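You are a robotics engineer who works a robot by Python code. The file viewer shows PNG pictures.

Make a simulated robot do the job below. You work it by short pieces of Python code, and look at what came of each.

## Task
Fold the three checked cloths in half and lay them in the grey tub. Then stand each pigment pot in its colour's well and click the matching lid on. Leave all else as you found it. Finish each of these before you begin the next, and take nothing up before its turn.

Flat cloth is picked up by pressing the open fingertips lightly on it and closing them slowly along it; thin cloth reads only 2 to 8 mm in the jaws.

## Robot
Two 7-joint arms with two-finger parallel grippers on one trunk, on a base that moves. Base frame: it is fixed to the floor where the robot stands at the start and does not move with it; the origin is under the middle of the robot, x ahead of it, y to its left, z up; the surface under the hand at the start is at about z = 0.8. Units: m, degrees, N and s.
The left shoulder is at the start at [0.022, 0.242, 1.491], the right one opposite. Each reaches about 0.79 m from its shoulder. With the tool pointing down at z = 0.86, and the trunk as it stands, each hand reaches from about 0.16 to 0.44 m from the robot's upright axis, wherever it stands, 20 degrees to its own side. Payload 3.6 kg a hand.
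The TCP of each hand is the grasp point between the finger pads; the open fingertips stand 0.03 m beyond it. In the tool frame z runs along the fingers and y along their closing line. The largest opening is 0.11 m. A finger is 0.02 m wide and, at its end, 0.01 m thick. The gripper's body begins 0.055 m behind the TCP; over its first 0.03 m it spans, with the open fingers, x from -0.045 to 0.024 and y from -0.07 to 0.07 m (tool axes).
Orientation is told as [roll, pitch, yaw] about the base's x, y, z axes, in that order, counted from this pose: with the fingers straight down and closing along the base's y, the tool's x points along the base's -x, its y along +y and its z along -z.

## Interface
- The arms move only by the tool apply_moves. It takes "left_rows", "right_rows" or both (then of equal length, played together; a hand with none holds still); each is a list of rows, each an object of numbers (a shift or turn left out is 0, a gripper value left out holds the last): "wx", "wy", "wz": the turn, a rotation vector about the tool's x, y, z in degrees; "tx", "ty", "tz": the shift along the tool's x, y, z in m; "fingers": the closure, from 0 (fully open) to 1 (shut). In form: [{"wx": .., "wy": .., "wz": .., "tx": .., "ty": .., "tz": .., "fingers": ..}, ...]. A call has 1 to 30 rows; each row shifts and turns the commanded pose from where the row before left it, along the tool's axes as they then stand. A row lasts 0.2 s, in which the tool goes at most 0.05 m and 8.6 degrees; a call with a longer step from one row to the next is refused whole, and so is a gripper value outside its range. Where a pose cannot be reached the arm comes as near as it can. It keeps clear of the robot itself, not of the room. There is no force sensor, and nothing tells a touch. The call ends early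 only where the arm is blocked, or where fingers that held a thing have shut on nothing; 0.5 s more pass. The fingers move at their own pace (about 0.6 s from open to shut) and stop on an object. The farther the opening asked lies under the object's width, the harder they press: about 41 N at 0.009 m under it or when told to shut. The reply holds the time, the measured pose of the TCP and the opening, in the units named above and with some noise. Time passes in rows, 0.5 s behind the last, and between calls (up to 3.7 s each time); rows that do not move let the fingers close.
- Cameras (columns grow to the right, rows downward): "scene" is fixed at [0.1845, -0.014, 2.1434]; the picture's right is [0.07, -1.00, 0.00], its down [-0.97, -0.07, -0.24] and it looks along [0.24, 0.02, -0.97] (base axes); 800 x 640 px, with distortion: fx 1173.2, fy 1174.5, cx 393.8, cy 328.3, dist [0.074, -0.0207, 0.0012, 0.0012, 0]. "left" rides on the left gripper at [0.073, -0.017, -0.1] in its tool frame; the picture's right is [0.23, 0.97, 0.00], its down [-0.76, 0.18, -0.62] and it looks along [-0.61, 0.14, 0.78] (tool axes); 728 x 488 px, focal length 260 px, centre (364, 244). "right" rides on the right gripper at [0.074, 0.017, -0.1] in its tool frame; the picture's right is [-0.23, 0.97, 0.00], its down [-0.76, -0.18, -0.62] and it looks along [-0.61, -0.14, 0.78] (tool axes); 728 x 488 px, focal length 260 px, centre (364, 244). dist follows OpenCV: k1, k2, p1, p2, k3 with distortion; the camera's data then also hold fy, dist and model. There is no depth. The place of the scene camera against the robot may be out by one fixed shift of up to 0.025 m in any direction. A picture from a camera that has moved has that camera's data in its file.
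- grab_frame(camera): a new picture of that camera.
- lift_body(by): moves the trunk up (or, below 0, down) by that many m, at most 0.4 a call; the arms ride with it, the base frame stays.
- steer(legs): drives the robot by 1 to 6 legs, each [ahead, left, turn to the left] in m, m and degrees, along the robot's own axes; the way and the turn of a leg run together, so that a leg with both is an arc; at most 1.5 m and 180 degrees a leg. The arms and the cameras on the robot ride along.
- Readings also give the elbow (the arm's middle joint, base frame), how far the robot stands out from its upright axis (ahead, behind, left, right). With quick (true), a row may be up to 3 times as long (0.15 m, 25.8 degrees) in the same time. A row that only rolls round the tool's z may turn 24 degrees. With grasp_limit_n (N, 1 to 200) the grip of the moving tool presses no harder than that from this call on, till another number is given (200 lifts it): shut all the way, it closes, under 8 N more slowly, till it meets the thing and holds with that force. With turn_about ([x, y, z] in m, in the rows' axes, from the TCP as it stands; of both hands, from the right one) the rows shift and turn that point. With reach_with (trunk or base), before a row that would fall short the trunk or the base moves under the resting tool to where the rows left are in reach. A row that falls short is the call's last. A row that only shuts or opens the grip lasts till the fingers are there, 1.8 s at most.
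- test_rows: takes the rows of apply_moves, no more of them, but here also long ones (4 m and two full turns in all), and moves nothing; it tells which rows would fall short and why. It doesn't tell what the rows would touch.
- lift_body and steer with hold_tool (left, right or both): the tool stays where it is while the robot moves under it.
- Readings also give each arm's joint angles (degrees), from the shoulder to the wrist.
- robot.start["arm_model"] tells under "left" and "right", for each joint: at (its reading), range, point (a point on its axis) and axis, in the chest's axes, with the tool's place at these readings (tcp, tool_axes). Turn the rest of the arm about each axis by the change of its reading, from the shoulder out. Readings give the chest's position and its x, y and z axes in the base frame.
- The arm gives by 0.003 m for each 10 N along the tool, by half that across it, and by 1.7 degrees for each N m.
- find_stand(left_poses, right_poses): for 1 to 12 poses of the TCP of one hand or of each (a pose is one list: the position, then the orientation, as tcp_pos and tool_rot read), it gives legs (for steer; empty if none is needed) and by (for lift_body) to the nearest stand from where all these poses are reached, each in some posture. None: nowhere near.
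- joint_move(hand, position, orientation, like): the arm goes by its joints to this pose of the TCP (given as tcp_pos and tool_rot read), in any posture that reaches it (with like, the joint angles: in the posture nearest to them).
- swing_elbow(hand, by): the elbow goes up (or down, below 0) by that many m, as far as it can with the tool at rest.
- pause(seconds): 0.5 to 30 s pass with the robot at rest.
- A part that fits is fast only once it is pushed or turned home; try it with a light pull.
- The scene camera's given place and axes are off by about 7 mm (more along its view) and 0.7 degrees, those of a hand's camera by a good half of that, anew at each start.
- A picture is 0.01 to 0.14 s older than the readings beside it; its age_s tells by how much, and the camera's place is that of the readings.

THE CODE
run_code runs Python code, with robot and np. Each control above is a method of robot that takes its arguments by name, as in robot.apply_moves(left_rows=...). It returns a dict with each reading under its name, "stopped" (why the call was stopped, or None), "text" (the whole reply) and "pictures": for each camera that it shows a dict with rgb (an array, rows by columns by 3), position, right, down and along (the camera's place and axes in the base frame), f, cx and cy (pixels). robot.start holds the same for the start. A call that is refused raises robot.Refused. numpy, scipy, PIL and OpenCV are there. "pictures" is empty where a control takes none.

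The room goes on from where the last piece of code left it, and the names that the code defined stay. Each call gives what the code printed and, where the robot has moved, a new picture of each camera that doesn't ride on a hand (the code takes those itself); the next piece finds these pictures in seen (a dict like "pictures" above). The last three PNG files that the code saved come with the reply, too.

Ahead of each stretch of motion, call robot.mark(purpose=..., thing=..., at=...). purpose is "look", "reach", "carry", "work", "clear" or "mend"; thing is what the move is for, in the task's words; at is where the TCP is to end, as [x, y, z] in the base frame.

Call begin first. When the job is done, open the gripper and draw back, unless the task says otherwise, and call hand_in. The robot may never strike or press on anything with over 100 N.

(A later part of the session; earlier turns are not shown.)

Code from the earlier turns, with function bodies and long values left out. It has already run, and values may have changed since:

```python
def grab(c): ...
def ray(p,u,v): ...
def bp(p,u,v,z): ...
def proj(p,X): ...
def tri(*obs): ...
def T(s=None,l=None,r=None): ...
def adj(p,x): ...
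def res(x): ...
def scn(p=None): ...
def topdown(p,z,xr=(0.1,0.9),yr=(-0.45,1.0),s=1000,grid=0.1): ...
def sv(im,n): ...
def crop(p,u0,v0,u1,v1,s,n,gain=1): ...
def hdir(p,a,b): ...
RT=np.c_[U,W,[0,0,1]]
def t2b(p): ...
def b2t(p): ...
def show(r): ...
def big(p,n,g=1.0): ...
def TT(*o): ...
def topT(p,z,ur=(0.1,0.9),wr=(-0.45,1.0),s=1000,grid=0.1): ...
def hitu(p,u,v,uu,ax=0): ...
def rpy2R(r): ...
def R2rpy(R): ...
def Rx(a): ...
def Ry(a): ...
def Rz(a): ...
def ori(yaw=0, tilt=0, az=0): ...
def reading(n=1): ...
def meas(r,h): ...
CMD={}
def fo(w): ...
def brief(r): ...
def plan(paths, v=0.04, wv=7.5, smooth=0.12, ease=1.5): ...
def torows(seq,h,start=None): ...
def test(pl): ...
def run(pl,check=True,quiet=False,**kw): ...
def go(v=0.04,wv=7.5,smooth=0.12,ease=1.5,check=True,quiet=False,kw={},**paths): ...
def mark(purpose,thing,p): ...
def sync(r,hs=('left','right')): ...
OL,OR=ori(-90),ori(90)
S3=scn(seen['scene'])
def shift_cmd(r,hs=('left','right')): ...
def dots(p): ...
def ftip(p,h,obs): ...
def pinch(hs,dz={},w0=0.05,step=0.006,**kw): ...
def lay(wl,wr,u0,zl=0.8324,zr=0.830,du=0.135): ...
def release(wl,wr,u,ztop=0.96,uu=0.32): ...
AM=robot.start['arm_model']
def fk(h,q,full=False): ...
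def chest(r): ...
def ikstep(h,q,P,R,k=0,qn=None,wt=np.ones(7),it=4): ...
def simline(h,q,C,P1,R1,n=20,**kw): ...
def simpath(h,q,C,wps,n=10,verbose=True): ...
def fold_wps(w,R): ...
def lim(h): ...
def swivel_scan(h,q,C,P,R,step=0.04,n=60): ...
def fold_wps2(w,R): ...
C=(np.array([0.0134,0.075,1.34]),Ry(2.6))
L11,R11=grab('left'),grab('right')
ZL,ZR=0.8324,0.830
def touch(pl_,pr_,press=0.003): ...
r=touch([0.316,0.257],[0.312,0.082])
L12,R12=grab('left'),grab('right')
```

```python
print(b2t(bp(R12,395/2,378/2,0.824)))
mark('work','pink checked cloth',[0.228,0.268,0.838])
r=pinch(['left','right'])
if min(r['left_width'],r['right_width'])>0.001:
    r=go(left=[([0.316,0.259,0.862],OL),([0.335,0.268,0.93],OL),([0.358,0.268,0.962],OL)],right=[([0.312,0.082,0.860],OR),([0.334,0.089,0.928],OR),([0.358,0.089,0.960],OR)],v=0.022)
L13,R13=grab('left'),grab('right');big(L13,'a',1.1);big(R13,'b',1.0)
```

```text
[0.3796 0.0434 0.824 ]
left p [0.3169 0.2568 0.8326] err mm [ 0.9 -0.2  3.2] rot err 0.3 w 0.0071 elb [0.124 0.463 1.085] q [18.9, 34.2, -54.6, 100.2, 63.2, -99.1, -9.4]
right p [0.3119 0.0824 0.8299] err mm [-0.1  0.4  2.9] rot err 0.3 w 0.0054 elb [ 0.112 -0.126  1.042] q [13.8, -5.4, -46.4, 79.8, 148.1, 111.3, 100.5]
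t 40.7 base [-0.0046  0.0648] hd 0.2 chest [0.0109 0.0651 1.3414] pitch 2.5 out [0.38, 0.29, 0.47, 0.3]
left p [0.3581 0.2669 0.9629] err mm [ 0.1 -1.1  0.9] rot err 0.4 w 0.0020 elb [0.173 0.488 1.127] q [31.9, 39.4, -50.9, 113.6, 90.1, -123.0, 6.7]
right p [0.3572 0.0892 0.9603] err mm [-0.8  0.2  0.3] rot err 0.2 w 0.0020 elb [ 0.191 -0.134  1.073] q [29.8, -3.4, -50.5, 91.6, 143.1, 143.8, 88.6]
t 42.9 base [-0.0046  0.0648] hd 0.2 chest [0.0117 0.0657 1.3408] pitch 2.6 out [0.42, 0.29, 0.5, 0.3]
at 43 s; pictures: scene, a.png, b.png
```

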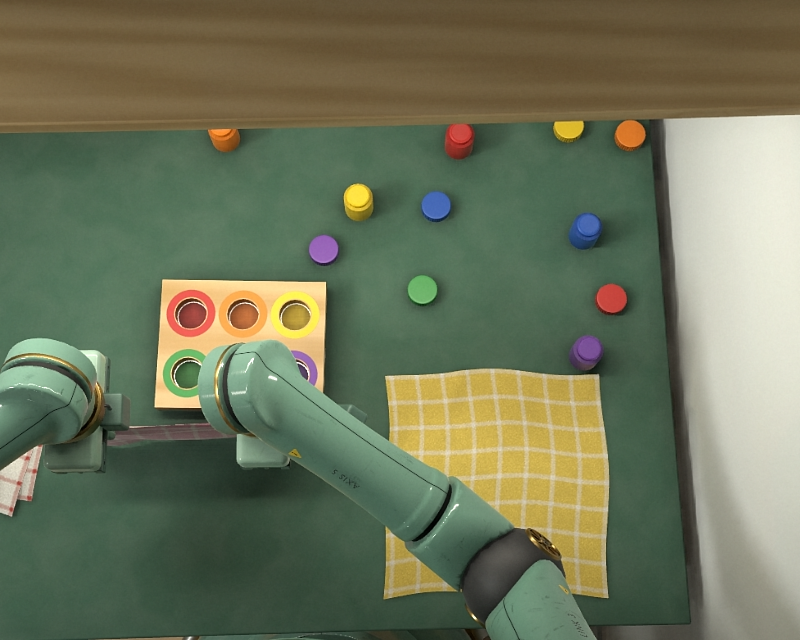

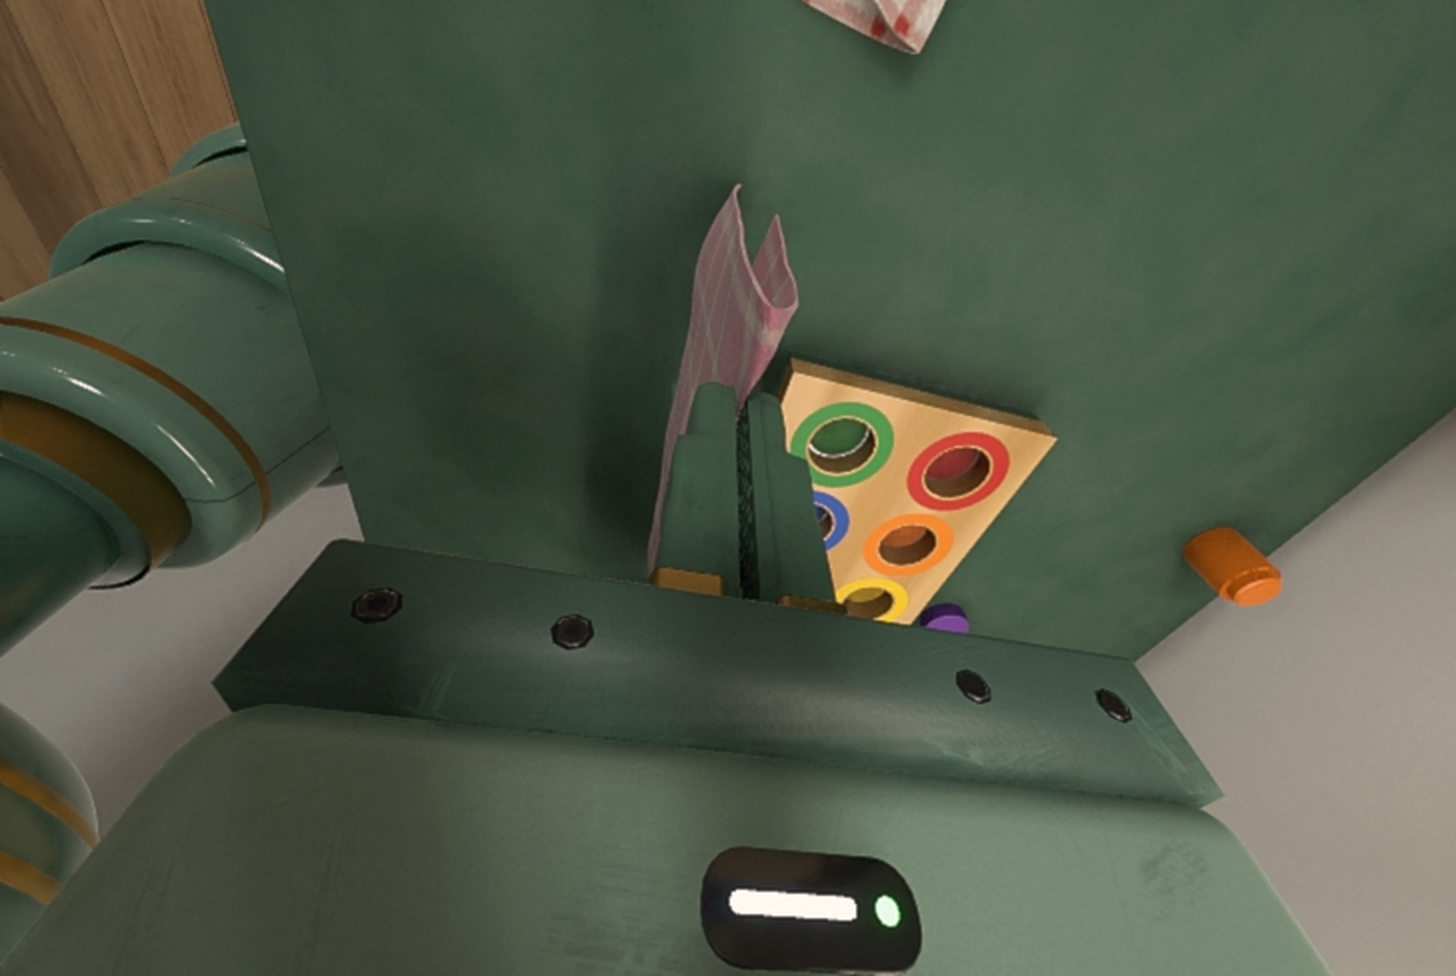

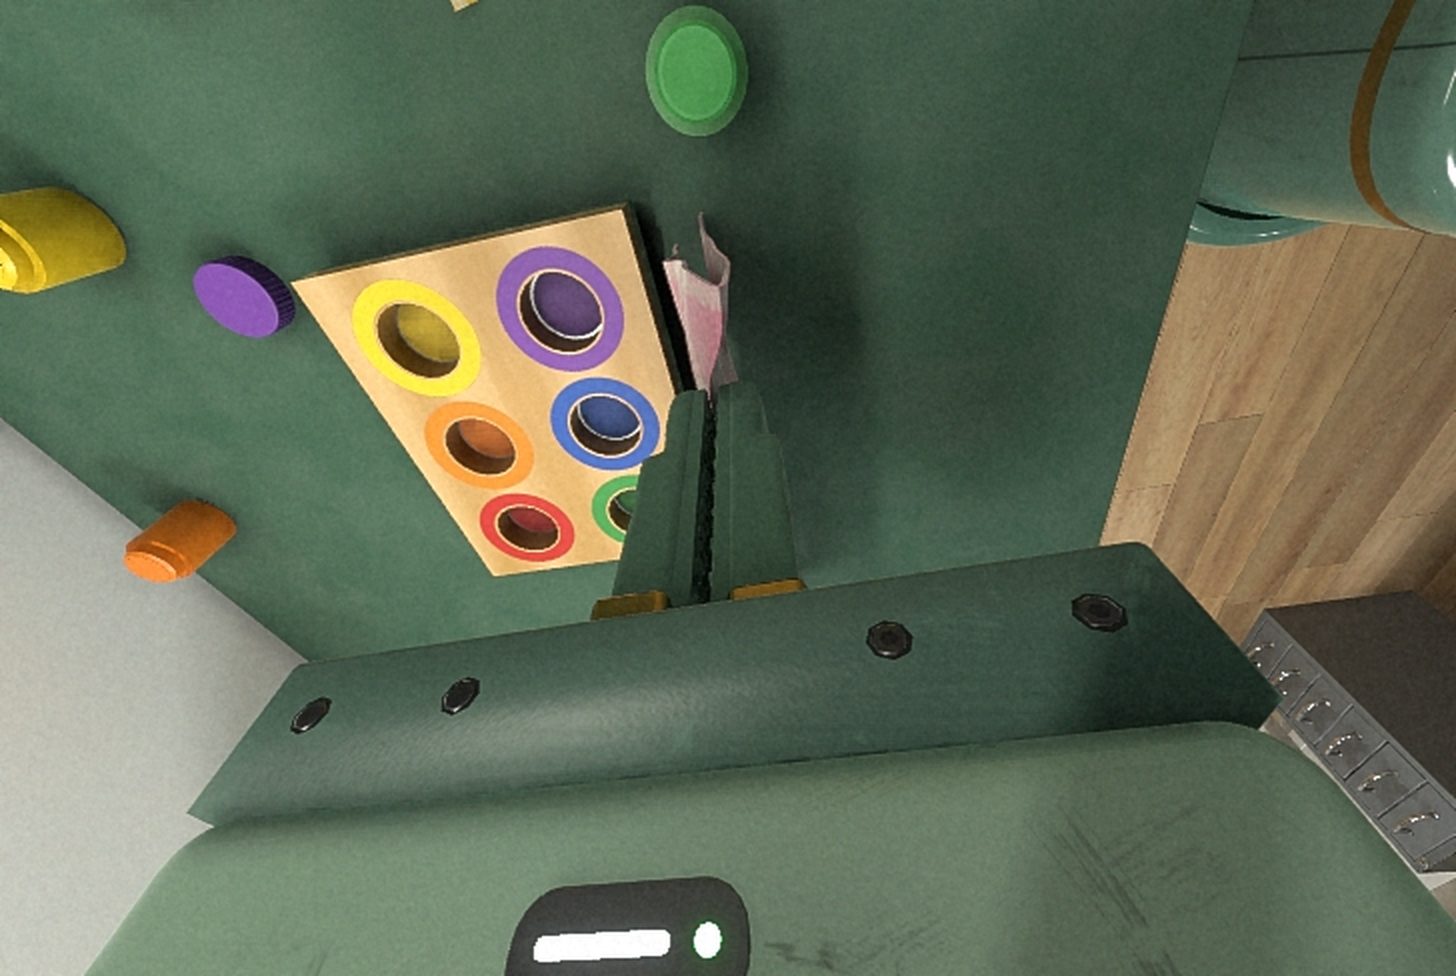

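```python
def lay_near(wl,wr,u0,du=0.132):
    pts=[(u0-0.018,0.108),(u0-0.075,0.062),(u0-du+0.015,0.016),(u0-du,0.006)]
    return go(left=[([u,wl,ZL+h],OL) for u,h in pts],right=[([u,wr,ZR+h],OR) for u,h in pts],v=0.018)
def letgo(du):
    pl_,pr_=CMD['left'][0],CMD['right'][0];d=np.array([du,0,0.002])
    return go(left=[(pl_+d,OL,fo(0.03))],right=[(pr_+d,OR,fo(0.03))],v=0.003,ease=0.5,quiet=True,check=False)
r=lay_near(0.268,0.089,0.358)
L14,R14=grab('left'),grab('right')
mark('clear','pink checked cloth',[0.30,0.13,0.92])
letgo(-0.006)
r=go(left=[([0.22,0.268,0.88],OL,fo(0.05)),([0.26,0.24,0.92],OL),([0.31,0.10,0.92],OL)],right=[([0.22,0.089,0.88],OR,fo(0.05)),([0.26,0.061,0.92],OR),([0.31,-0.079,0.92],OR)],v=0.035)
L15,R15=grab('left'),grab('right');sv(np.hstack([L14['rgb'],R14['rgb']]),'a');big(L15,'b',1.1);big(R15,'c')
```

```text
left p [0.226  0.2675 0.8391] err mm [-0.  -0.5  0.7] rot err 0.2 w 0.0020 elb [0.067 0.5   1.097] q [7.1, 42.5, -56.0, 115.7, 56.3, -98.1, -1.7]
right p [0.2259 0.0894 0.8359] err mm [-0.1  0.4 -0.1] rot err 0.2 w 0.0020 elb [ 0.045 -0.138  1.03 ] q [1.8, -2.9, -51.6, 93.2, 138.6, 116.5, 102.6]
t 48.0 base [-0.0046  0.0648] hd 0.2 chest [0.0117 0.0654 1.3414] pitch 2.6 out [0.29, 0.29, 0.51, 0.3]
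left p [0.3105 0.0999 0.92  ] err mm [ 0.5 -0.1  0. ] rot err 0.2 w 0.0500 elb [0.18  0.355 1.069] q [28.8, 13.4, -62.0, 103.5, 77.0, -129.8, 22.8]
right p [ 0.3096 -0.0789  0.9204] err mm [-0.4  0.1  0.4] rot err 0.2 w 0.0500 elb [ 0.097 -0.266  1.048] q [10.6, 19.9, -36.9, 114.8, 149.4, 137.7, 81.4]
t 51.2 base [-0.0046  0.0648] hd 0.2 chest [0.0117 0.0655 1.3413] pitch 2.6 out [0.37, 0.29, 0.35, 0.4]
at 51 s; pictures: scene, a.png, b.png, c.png
```

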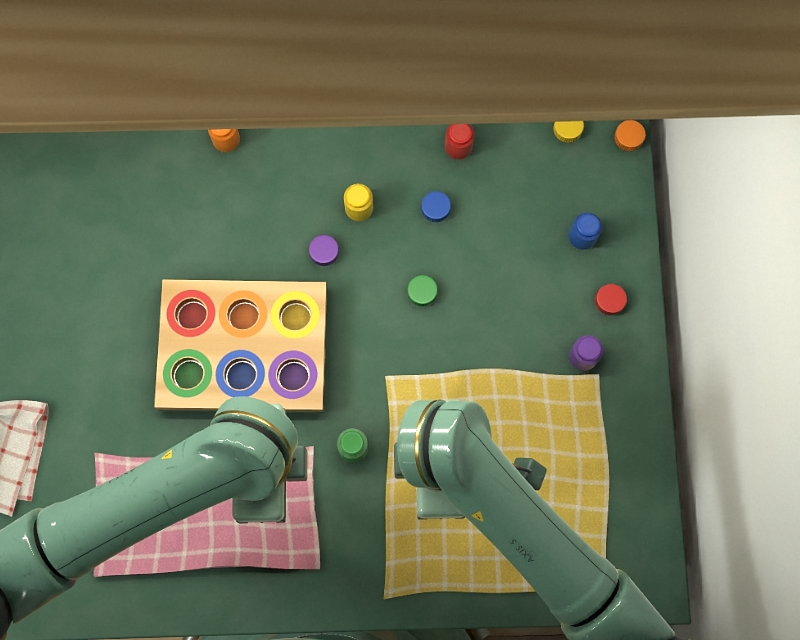

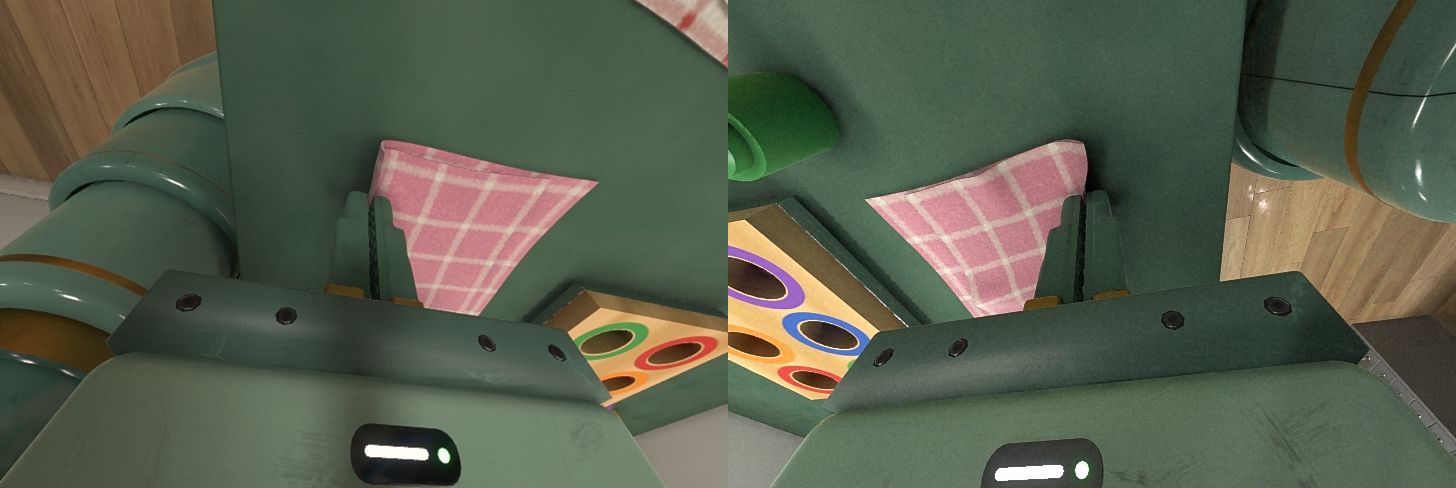

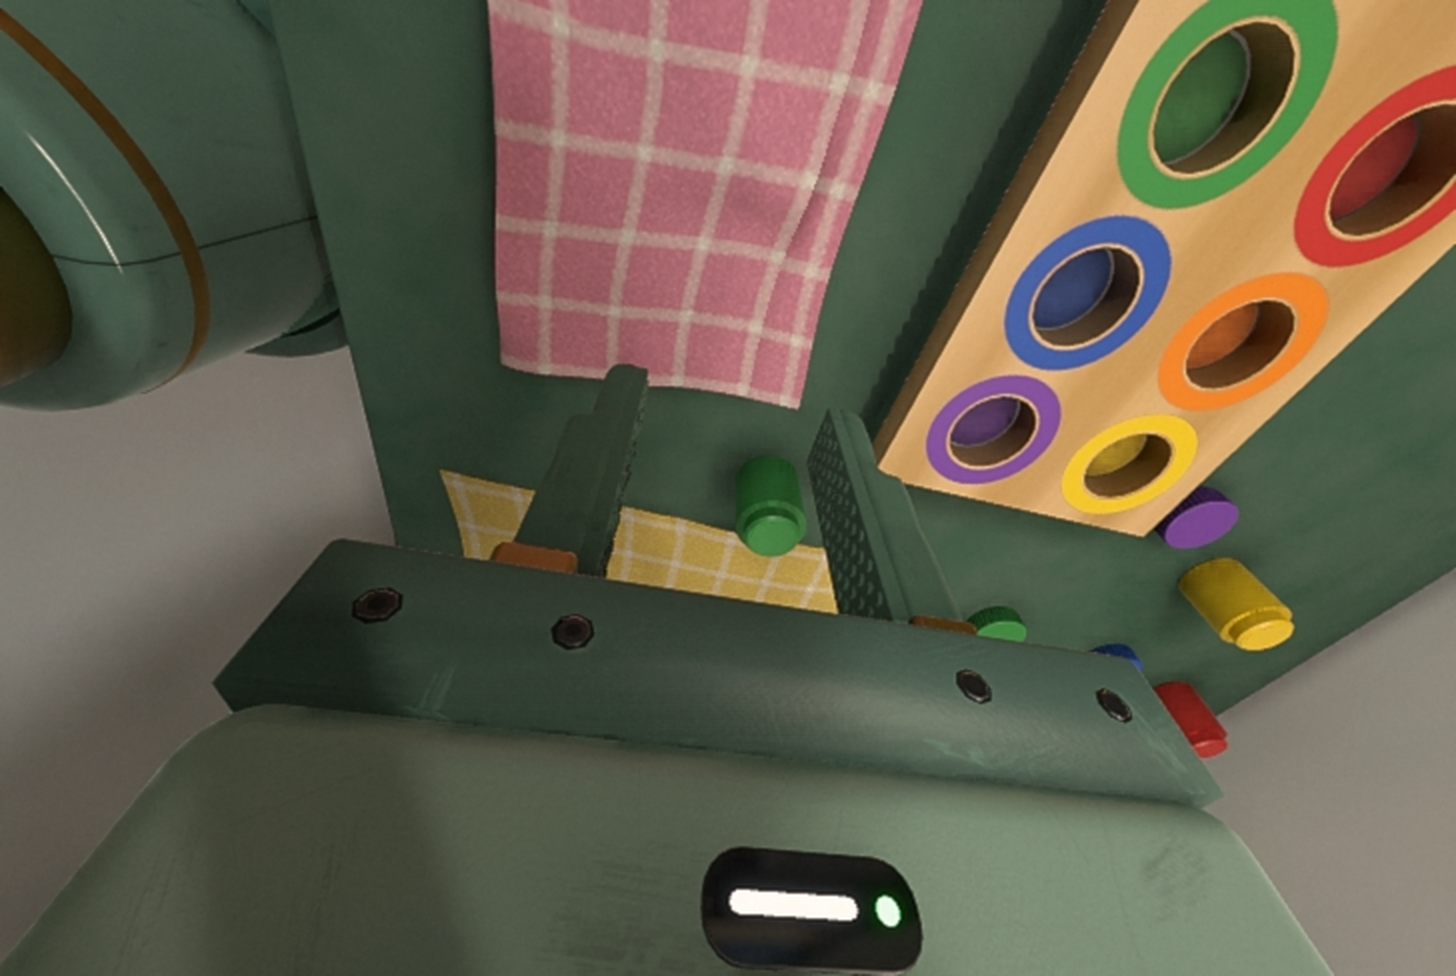

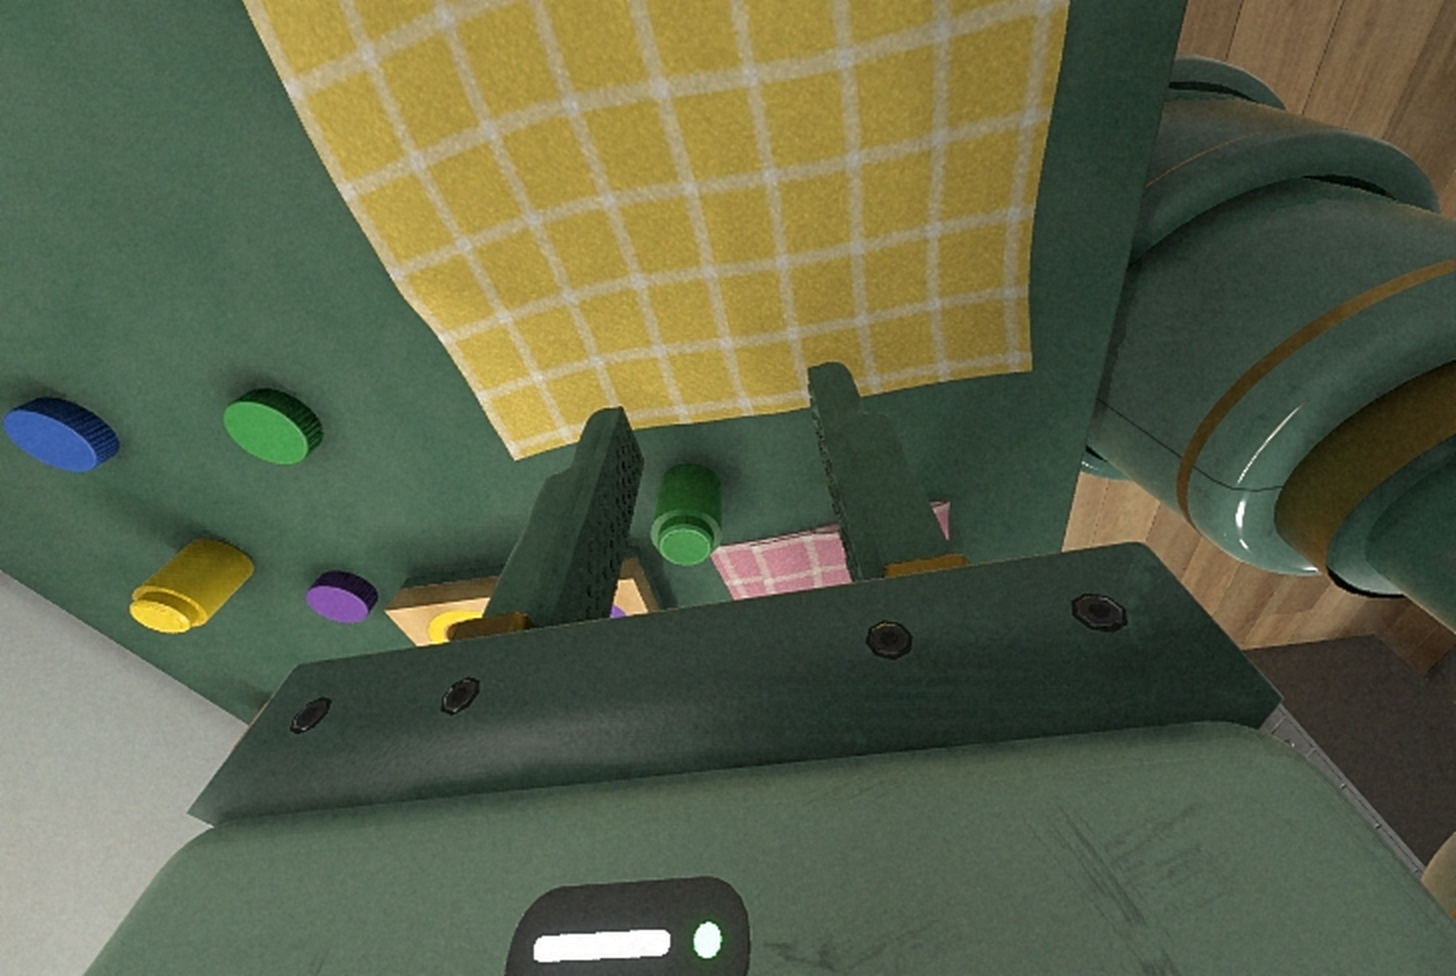

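```python
C=chest(r);sc=swivel_scan('right',r['right_joint angles'],C,*CMD['right'])
def ywps(w,R): return [([0.312,w,0.89],R),([0.31,w,0.83],R),([0.35,w,0.96],R),([0.222,w,0.838],R)]
for q,e,m in sc[::3]:
    if e[2]<1.052:
        o=simpath('right',q,C,ywps(-0.24,OR),verbose=False)
        print(np.round(q),np.round(e,3),round(m),'->',[round(x[1][1],3) for x in o],np.round(o[2][0]))
simpath('left',r['left_joint angles'],C,ywps(-0.065,OL))
sv(np.hstack([topT(R15,0.803,ur=(0.12,0.5),wr=(-0.3,0.1),s=2000,grid=0.05),topT(R13,0.803,ur=(0.12,0.5),wr=(-0.3,0.1),s=2000,grid=0.05)]),'a')
```

```text
[ 12.  21. -39. 114. 152. 136.  84.] [ 0.103 -0.272  1.051] 12 -> [np.float64(-0.338), np.float64(-0.308), np.float64(-0.363), np.float64(-0.318)] [ 10.  38. -18. 114. 172. 133.  71.]
[ 11.  20. -37. 114. 150. 138.  81.] [ 0.098 -0.266  1.048] 14 -> [np.float64(-0.33), np.float64(-0.298), np.float64(-0.357), np.float64(-0.306)] [ 10.  37. -16. 114. 169. 135.  68.]
[  9.  18. -35. 114. 146. 140.  77.] [ 0.091 -0.256  1.043] 18 -> [np.float64(-0.317), np.float64(-0.284), np.float64(-0.347), np.float64(-0.288)] [  9.  35. -14. 114. 165. 138.  64.]
[  8.  16. -32. 114. 142. 141.  73.] [ 0.084 -0.245  1.04 ] 22 -> [np.float64(-0.303), np.float64(-0.27), np.float64(-0.338), np.float64(-0.271)] [  8.  32. -12. 114. 161. 140.  60.]
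[  6.  13. -30. 114. 138. 143.  69.] [ 0.077 -0.234  1.036] 21 -> [np.float64(-0.29), np.float64(-0.255), np.float64(-0.329), np.float64(-0.253)] [  8.  30. -10. 114. 157. 143.  55.]
[  5.  11. -28. 114. 134. 144.  65.] [ 0.07  -0.222  1.033] 20 -> [np.float64(-0.276), np.float64(-0.241), np.float64(-0.319), np.float64(-0.235)] [  7.  28.  -9. 114. 153. 146.  51.]
[  4.   8. -25. 114. 130. 146.  60.] [ 0.064 -0.209  1.031] 18 -> [np.float64(-0.263), np.float64(-0.226), np.float64(-0.31), np.float64(-0.218)] [  7.  26.  -7. 114. 148. 148.  47.]
[  2.   6. -23. 114. 127. 146.  56.] [ 0.058 -0.195  1.029] 18 -> [np.float64(-0.249), np.float64(-0.212), np.float64(-0.301), np.float64(-0.201)] [  7.  24.  -5. 114. 144. 151.  43.]
[  1.   3. -21. 114. 123. 147.  52.] [ 0.051 -0.18   1.028] 17 -> [np.float64(-0.235), np.float64(-0.199), np.float64(-0.291), np.float64(-0.185)] [  7.  22.  -4. 114. 140. 153.  39.]
[  0.  -1. -18. 114. 119. 147.  48.] [ 0.046 -0.164  1.028] 17 -> [np.float64(-0.221), np.float64(-0.186), np.float64(-0.282), np.float64(-0.169)] [  7.  20.  -2. 114. 136. 155.  35.]
[ -1.  -4. -15. 114. 116. 146.  44.] [ 0.04  -0.146  1.029] 18 -> [np.float64(-0.208), np.float64(-0.173), np.float64(-0.273), np.float64(-0.154)] [  7.  18.  -1. 114. 132. 158.  31.]
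[ -2.  -8. -13. 114. 113. 145.  41.] [ 0.036 -0.126  1.031] 15 -> [np.float64(-0.194), np.float64(-0.161), np.float64(-0.264), np.float64(-0.14)] [  7.  16.   0. 114. 128. 160.  27.]
[ -3. -12. -10. 114. 110. 143.  38.] [ 0.032 -0.106  1.035] 11 -> [np.float64(-0.18), np.float64(-0.15), np.float64(-0.254), np.float64(-0.126)] [  7.  14.   2. 114. 123. 162.  22.]
[ -3. -16.  -7. 114. 108. 141.  35.] [ 0.029 -0.085  1.041] 7 -> [np.float64(-0.165), np.float64(-0.138), np.float64(-0.243), np.float64(-0.113)] [  7.  12.   3. 114. 119. 165.  17.]
[ -4. -21.  -4. 114. 106. 138.  32.] [ 0.028 -0.064  1.048] 2 -> [np.float64(-0.149), np.float64(-0.127), np.float64(-0.23), np.float64(-0.1)] [  7.   9.   5. 114. 113. 167.  11.]
   left [ 0.312 -0.065  0.89 ] q [  35.  -15.  -70.   66.   62. -112.   16.] elb [0.197 0.2   1.097] err 0.000
   left [ 0.31  -0.065  0.83 ] q [ 34. -18. -74.  52.  55. -95.   6.] elb [0.191 0.186 1.1  ] err 0.000
   left [ 0.35  -0.065  0.96 ] q [  41.  -17.  -62.   70.   71. -126.   21.] elb [0.221 0.192 1.12 ] err 0.000
   left [ 0.222 -0.065  0.838] q [  25.  -12.  -79.   71.   54. -106.   21.] elb [0.151 0.213 1.067] err 0.000
at 51 s; pictures: a.png
```

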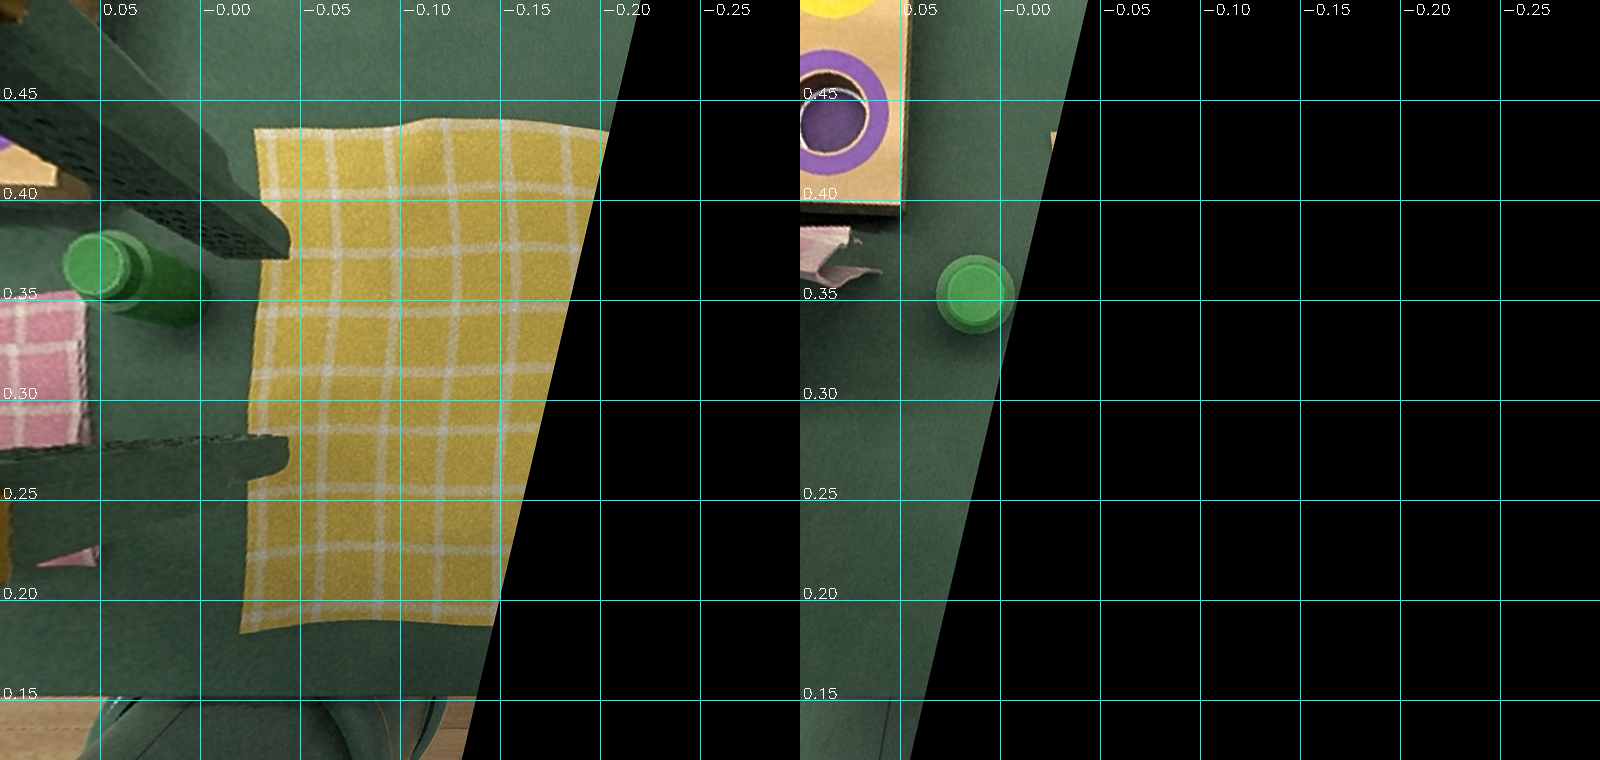

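```python
mark('reach','yellow checked cloth',[0.309,-0.24,0.83])
r=robot.swing_elbow(hand='right',by=-0.025);brief(r)
o=simpath('right',r['right_joint angles'],chest(r),ywps(-0.24,OR))
if min(x[1][1] for x in o[:2])>-0.28:
    r=go(left=[([0.3135,-0.045,0.905],OL),([0.3135,-0.066,0.875],OL)],right=[([0.309,-0.22,0.905],OR),([0.309,-0.24,0.875],OR)],v=0.035)
    L16,R16=grab('left'),grab('right')
    sv(np.hstack([topT(L16,0.803,ur=(0.12,0.5),wr=(-0.35,0.05),s=2000,grid=0.05),topT(R16,0.803,ur=(0.12,0.5),wr=(-0.35,0.05),s=2000,grid=0.05)]),'a');big(R16,'b')
```

```text
left p [0.3103 0.1003 0.9202] err mm [0.3 0.3 0.2] rot err 0.1 w 0.0500 elb [0.18  0.355 1.069] q [28.8, 13.5, -62.0, 103.6, 76.9, -129.8, 22.7]
right p [ 0.3095 -0.0785  0.9204] err mm [-0.5  0.5  0.4] rot err 0.3 w 0.0500 elb [ 0.048 -0.172  1.028] q [0.6, 0.8, -19.2, 114.5, 120.6, 147.5, 49.8]
t 52.2 base [-0.0046  0.0648] hd 0.2 chest [0.0116 0.0658 1.3413] pitch 2.6 out [0.37, 0.29, 0.35, 0.3]
   right [ 0.312 -0.24   0.89 ] q [ -4.   9.   5. 111. 140. 133.  39.] elb [ 0.027 -0.227  1.032] err 0.000
   right [ 0.31 -0.24  0.83] q [ -4.   2.  10. 100. 144. 116.  42.] elb [ 0.025 -0.19   1.028] err 0.000
   right [ 0.35 -0.24  0.96] q [  7.  21.  -3. 114. 138. 154.  37.] elb [ 0.082 -0.286  1.052] err 0.000
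   right [ 0.222 -0.24   0.838] q [-20.  -1.  13. 115. 146. 114.  40.] elb [-0.06  -0.175  1.041] err 0.000
left p [ 0.3136 -0.0664  0.875 ] err mm [ 0.1 -0.4  0. ] rot err 0.1 w 0.0500 elb [0.21  0.2   1.106] q [38.5, -14.7, -75.8, 62.6, 64.5, -105.1, 15.0]
right p [ 0.3086 -0.24    0.8747] err mm [-0.4 -0.  -0.3] rot err 0.3 w 0.0500 elb [ 0.022 -0.213  1.03 ] q [-4.6, 6.1, 7.2, 109.3, 141.2, 128.7, 39.3]
t 54.4 base [-0.0046  0.0648] hd 0.2 chest [0.0119 0.065  1.3412] pitch 2.6 out [0.37, 0.29, 0.31, 0.4]
at 54 s; pictures: scene, a.png, b.png
```

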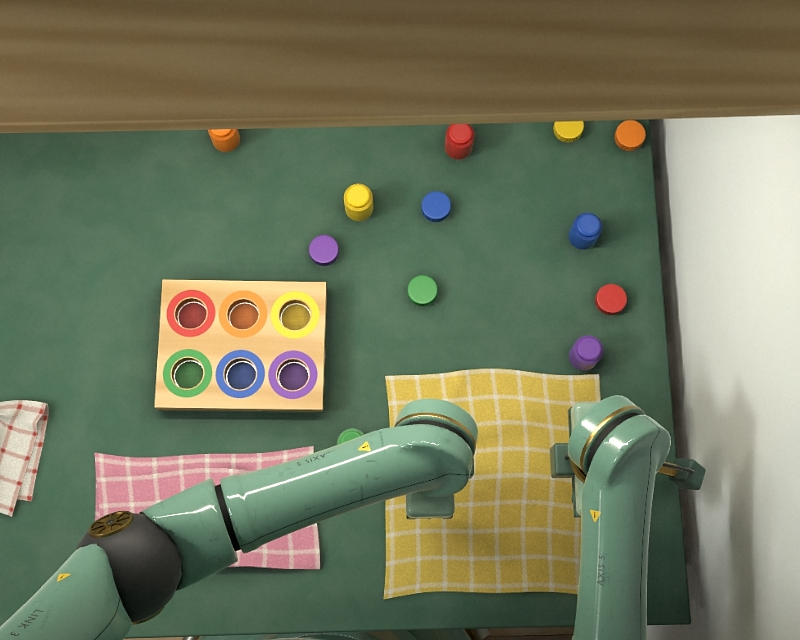

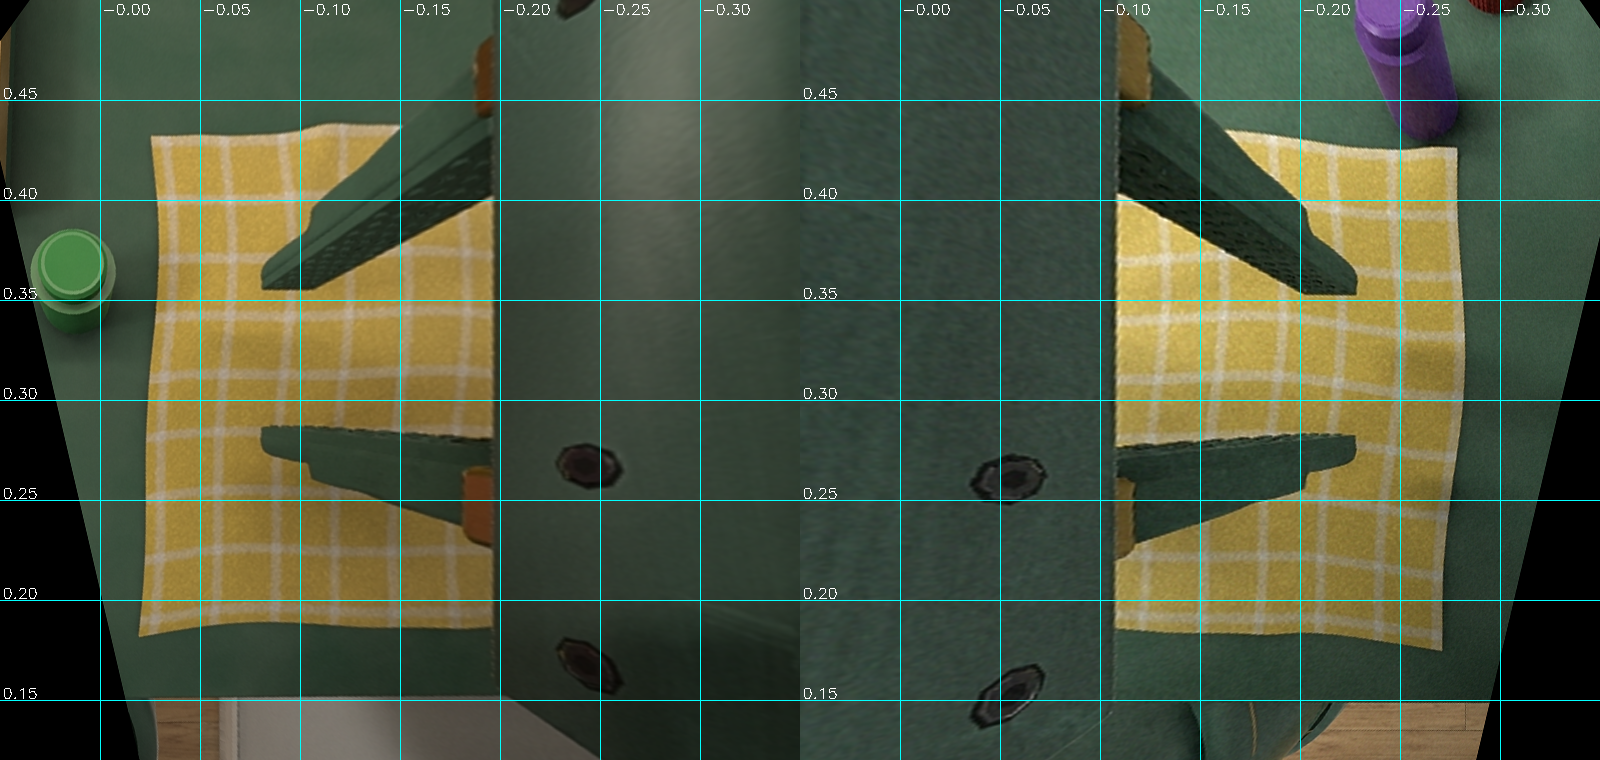

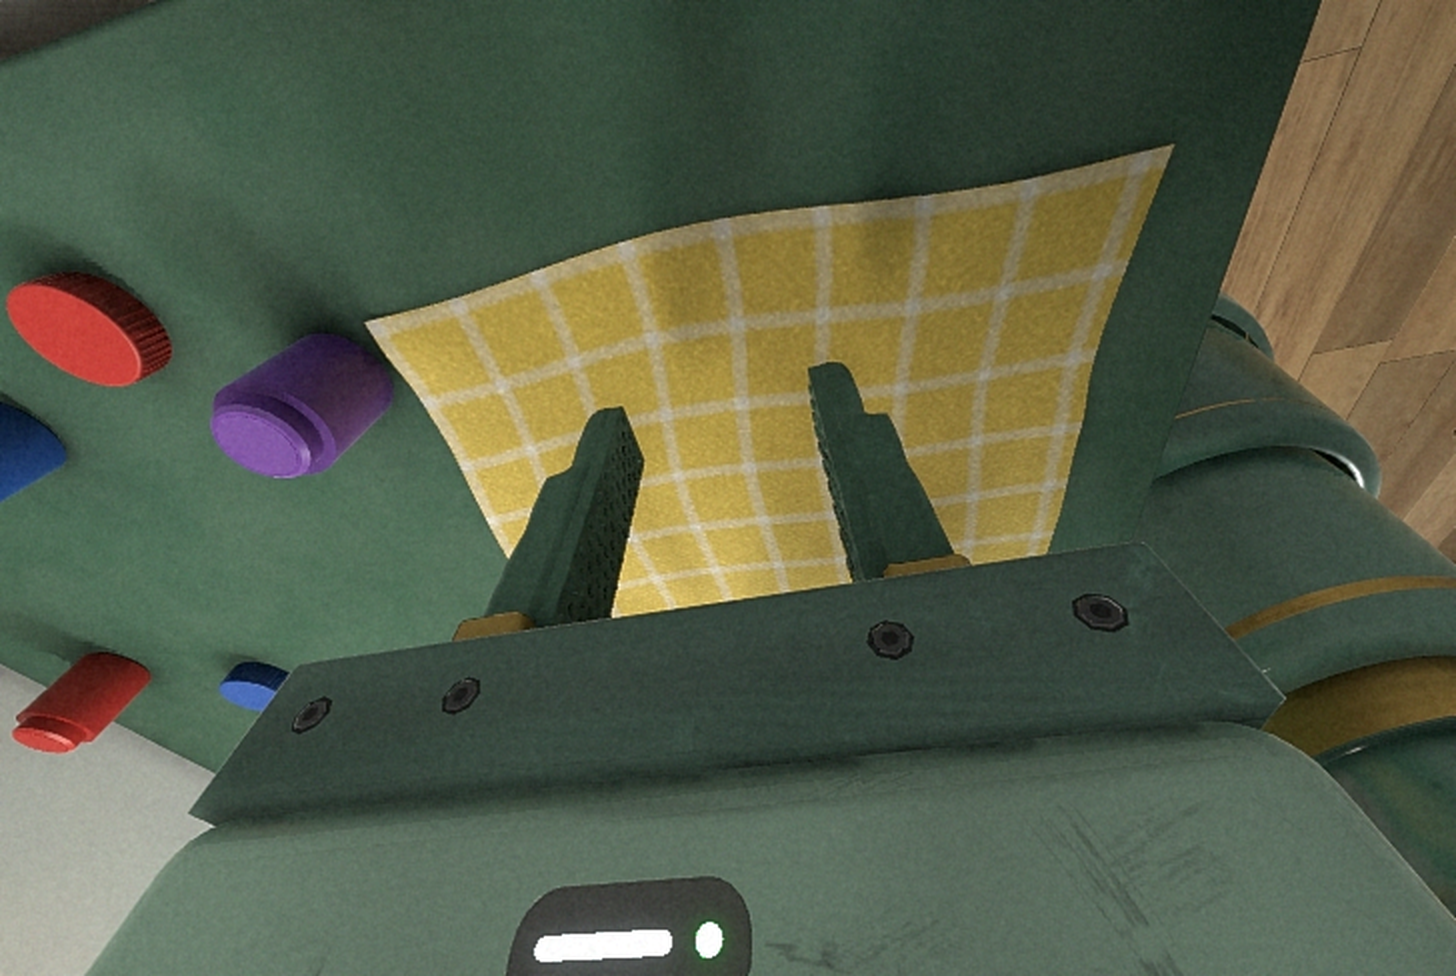

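```python
def settle_press(r,hs,want=0.003):
    for it in range(3):
        e={h:meas(r,h)[0][2]-CMD[h][0][2] for h in hs}
        if all(x>0.0017 for x in e.values()): break
        r=go(v=0.005,ease=0.5,check=False,**{h:[(CMD[h][0]-[0,0,max(0,want-e[h]) if e[h]<=0.0017 else 0],)] for h in hs})
    e={h:meas(r,h)[0][2]-CMD[h][0][2] for h in hs}
    return r,{h:max(0,e[h]-want) for h in hs}
r=touch([0.312,-0.066],[0.304,-0.24])
r,dz=settle_press(r,['left','right']);ZL,ZR=meas(r,'left')[0][2],meas(r,'right')[0][2]
mark('work','yellow checked cloth',[0.222,-0.24,0.838])
r=pinch(['left','right'],dz)
if min(r['left_width'],r['right_width'])>0.001:
    r=go(left=[([0.312,-0.064,ZL+0.03],OL),([0.33,-0.063,ZL+0.09],OL),([0.352,-0.063,ZL+0.123],OL)],right=[([0.304,-0.24,ZR+0.03],OR),([0.326,-0.241,ZR+0.09],OR),([0.352,-0.241,ZR+0.123],OR)],v=0.022)
L17,R17=grab('left'),grab('right');sv(np.hstack([L17['rgb'],R17['rgb']]),'a')
```

```text
left p [ 0.3121 -0.0659  0.8315] err mm [0.1 0.1 2.1] rot err 0.2 w 0.0500 elb [0.223 0.19  1.123] q [43.9, -16.7, -90.0, 51.3, 69.4, -87.8, 10.4]
right p [ 0.3031 -0.2401  0.8284] err mm [-0.9 -0.1  1.4] rot err 0.1 w 0.0496 elb [ 0.02  -0.185  1.028] q [-4.9, 0.5, 11.3, 101.2, 143.9, 115.2, 40.9]
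t 56.1 base [-0.0046  0.0648] hd 0.2 chest [0.0109 0.0658 1.3414] pitch 2.5 out [0.37, 0.29, 0.31, 0.4]
left p [ 0.3121 -0.0659  0.8315] err mm [0.1 0.1 2.1] rot err 0.2 w 0.0500 elb [0.223 0.19  1.123] q [43.9, -16.8, -89.9, 51.2, 69.4, -87.8, 10.4]
right p [ 0.3032 -0.24    0.8283] err mm [-0.8  0.   2.9] rot err 0.2 w 0.0500 elb [ 0.02  -0.185  1.028] q [-4.8, 0.5, 11.2, 101.1, 143.7, 115.3, 40.9]
t 56.5 base [-0.0046  0.0648] hd 0.2 chest [0.0107 0.066  1.3413] pitch 2.5 out [0.37, 0.29, 0.31, 0.4]
left p [ 0.3111 -0.067   0.8315] err mm [-0.9 -1.   2.1] rot err 0.2 w 0.0020 elb [0.223 0.188 1.123] q [43.9, -17.0, -90.0, 51.0, 69.3, -87.8, 10.5]
right p [ 0.3043 -0.2396  0.8285] err mm [0.3 0.4 3.1] rot err 0.2 w 0.0020 elb [ 0.021 -0.184  1.027] q [-4.7, 0.4, 11.3, 101.0, 143.5, 115.3, 41.0]
t 60.1 base [-0.0046  0.0648] hd 0.2 chest [0.0107 0.066  1.3412] pitch 2.5 out [0.37, 0.29, 0.31, 0.4]
left p [ 0.3517 -0.0638  0.955 ] err mm [-0.3 -0.8  0.5] rot err 0.1 w 0.0020 elb [0.273 0.215 1.163] q [55.5, -11.9, -82.6, 69.3, 86.2, -109.6, 23.9]
right p [ 0.351  -0.24    0.9518] err mm [-1.   1.   0.5] rot err 0.4 w 0.0020 elb [ 0.08  -0.276  1.047] q [6.2, 18.9, -1.8, 112.8, 137.4, 152.4, 36.2]
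t 62.1 base [-0.0046  0.0648] hd 0.2 chest [0.0119 0.0648 1.341 ] pitch 2.6 out [0.42, 0.29, 0.3, 0.41]
at 63 s; pictures: scene, a.png
```

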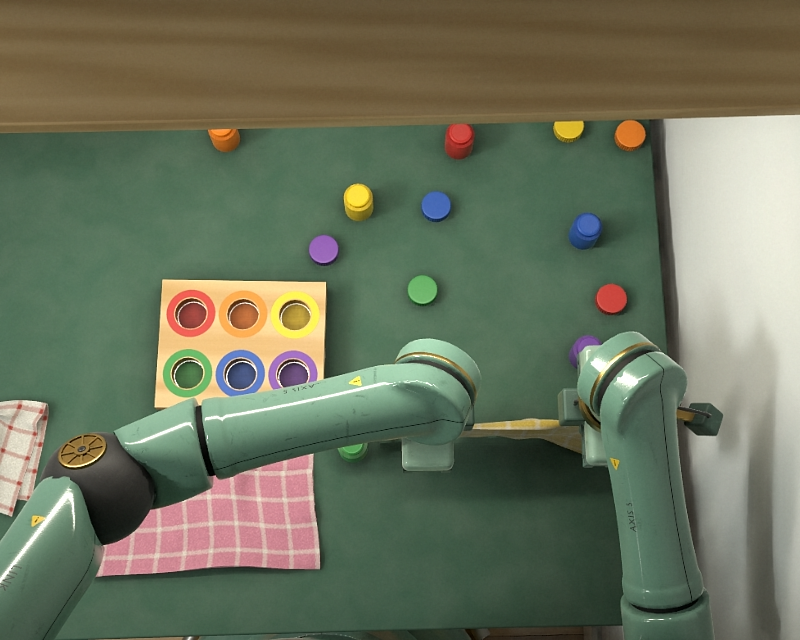

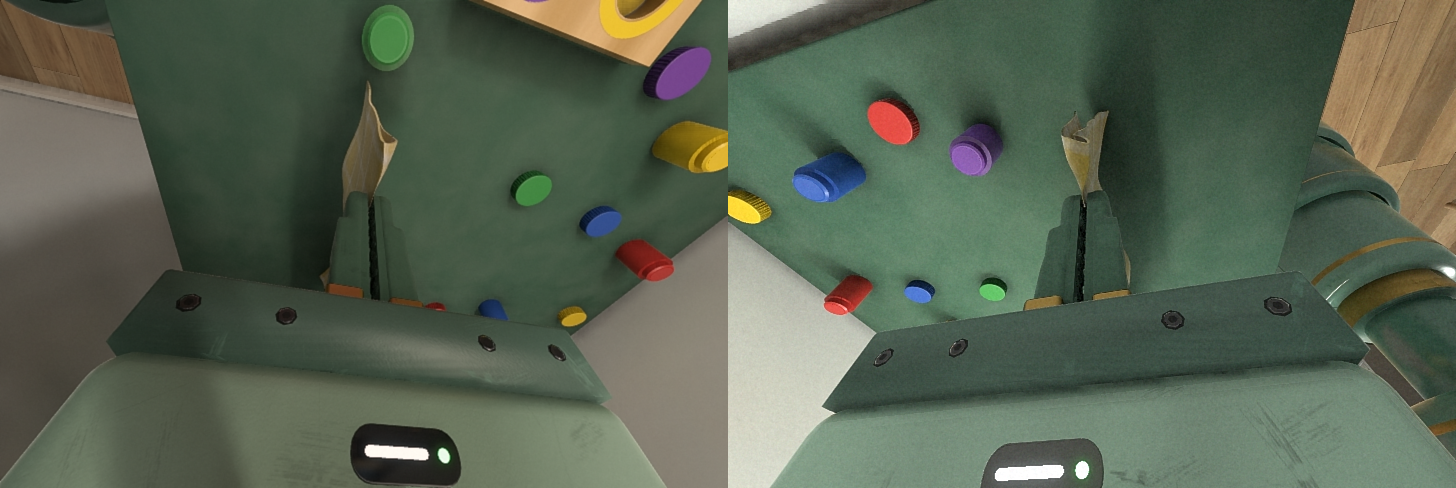

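```python
r=lay_near(-0.063,-0.241,0.352,du=0.128)
L18,R18=grab('left'),grab('right');sv(np.hstack([L18['rgb'],R18['rgb']]),'a')
mark('clear','yellow checked cloth',[0.28,-0.02,0.9])
r=letgo(-0.006);brief(r)
for z in (0.84,0.86):
  for tilt in (45,55,65):
    for yaw in(-90,90):
        Rb=RT@ori(yaw,tilt);p=t2b([0.74,0.59,z])-t2b([0,0.325,0])
        print(z,tilt,yaw,robot.find_stand(left_poses=[[*map(float,p),*map(float,R2rpy(Rb))]])['text'].replace('\n',' '))
```

```text
left p [ 0.224 -0.064  0.838] err mm [-0.  -1.   0.5] rot err 0.2 w 0.0020 elb [0.207 0.216 1.098] q [39.2, -11.6, -96.4, 71.3, 67.4, -96.7, 29.8]
right p [ 0.2237 -0.2402  0.8343] err mm [-0.3  0.8  0. ] rot err 0.3 w 0.0020 elb [-0.057 -0.174  1.04 ] q [-19.1, -1.6, 13.4, 114.2, 146.1, 113.5, 40.0]
t 66.9 base [-0.0046  0.0648] hd 0.2 chest [0.0116 0.065  1.3413] pitch 2.6 out [0.29, 0.29, 0.3, 0.4]
left p [ 0.2175 -0.0631  0.8395] err mm [-0.5 -0.1  0. ] rot err 0.3 w 0.0299 elb [0.206 0.219 1.096] q [38.8, -11.2, -96.8, 72.8, 67.3, -97.6, 31.2]
right p [ 0.2179 -0.2411  0.8364] err mm [-0.1 -0.1  0.1] rot err 0.4 w 0.0299 elb [-0.062 -0.174  1.042] q [-20.2, -1.8, 13.7, 115.2, 146.3, 113.6, 39.8]
t 67.8 base [-0.0046  0.0648] hd 0.2 chest [0.0116 0.065  1.3413] pitch 2.6 out [0.29, 0.29, 0.3, 0.41]
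0.84 45 -90 legs: [] by: -0.3
0.84 45 90 legs: [] by: -0.3
0.84 55 -90 legs: [] by: -0.3
0.84 55 90 legs: [] by: -0.3
0.84 65 -90 legs: [] by: -0.3
0.84 65 90 legs: [] by: -0.3
0.86 45 -90 legs: [] by: -0.3
0.86 45 90 legs: [] by: -0.3
0.86 55 -90 legs: [] by: -0.3
0.86 55 90 legs: [] by: -0.3
0.86 65 -90 legs: [] by: -0.3
0.86 65 90 legs: [] by: -0.3
at 68 s; pictures: scene, a.png
```

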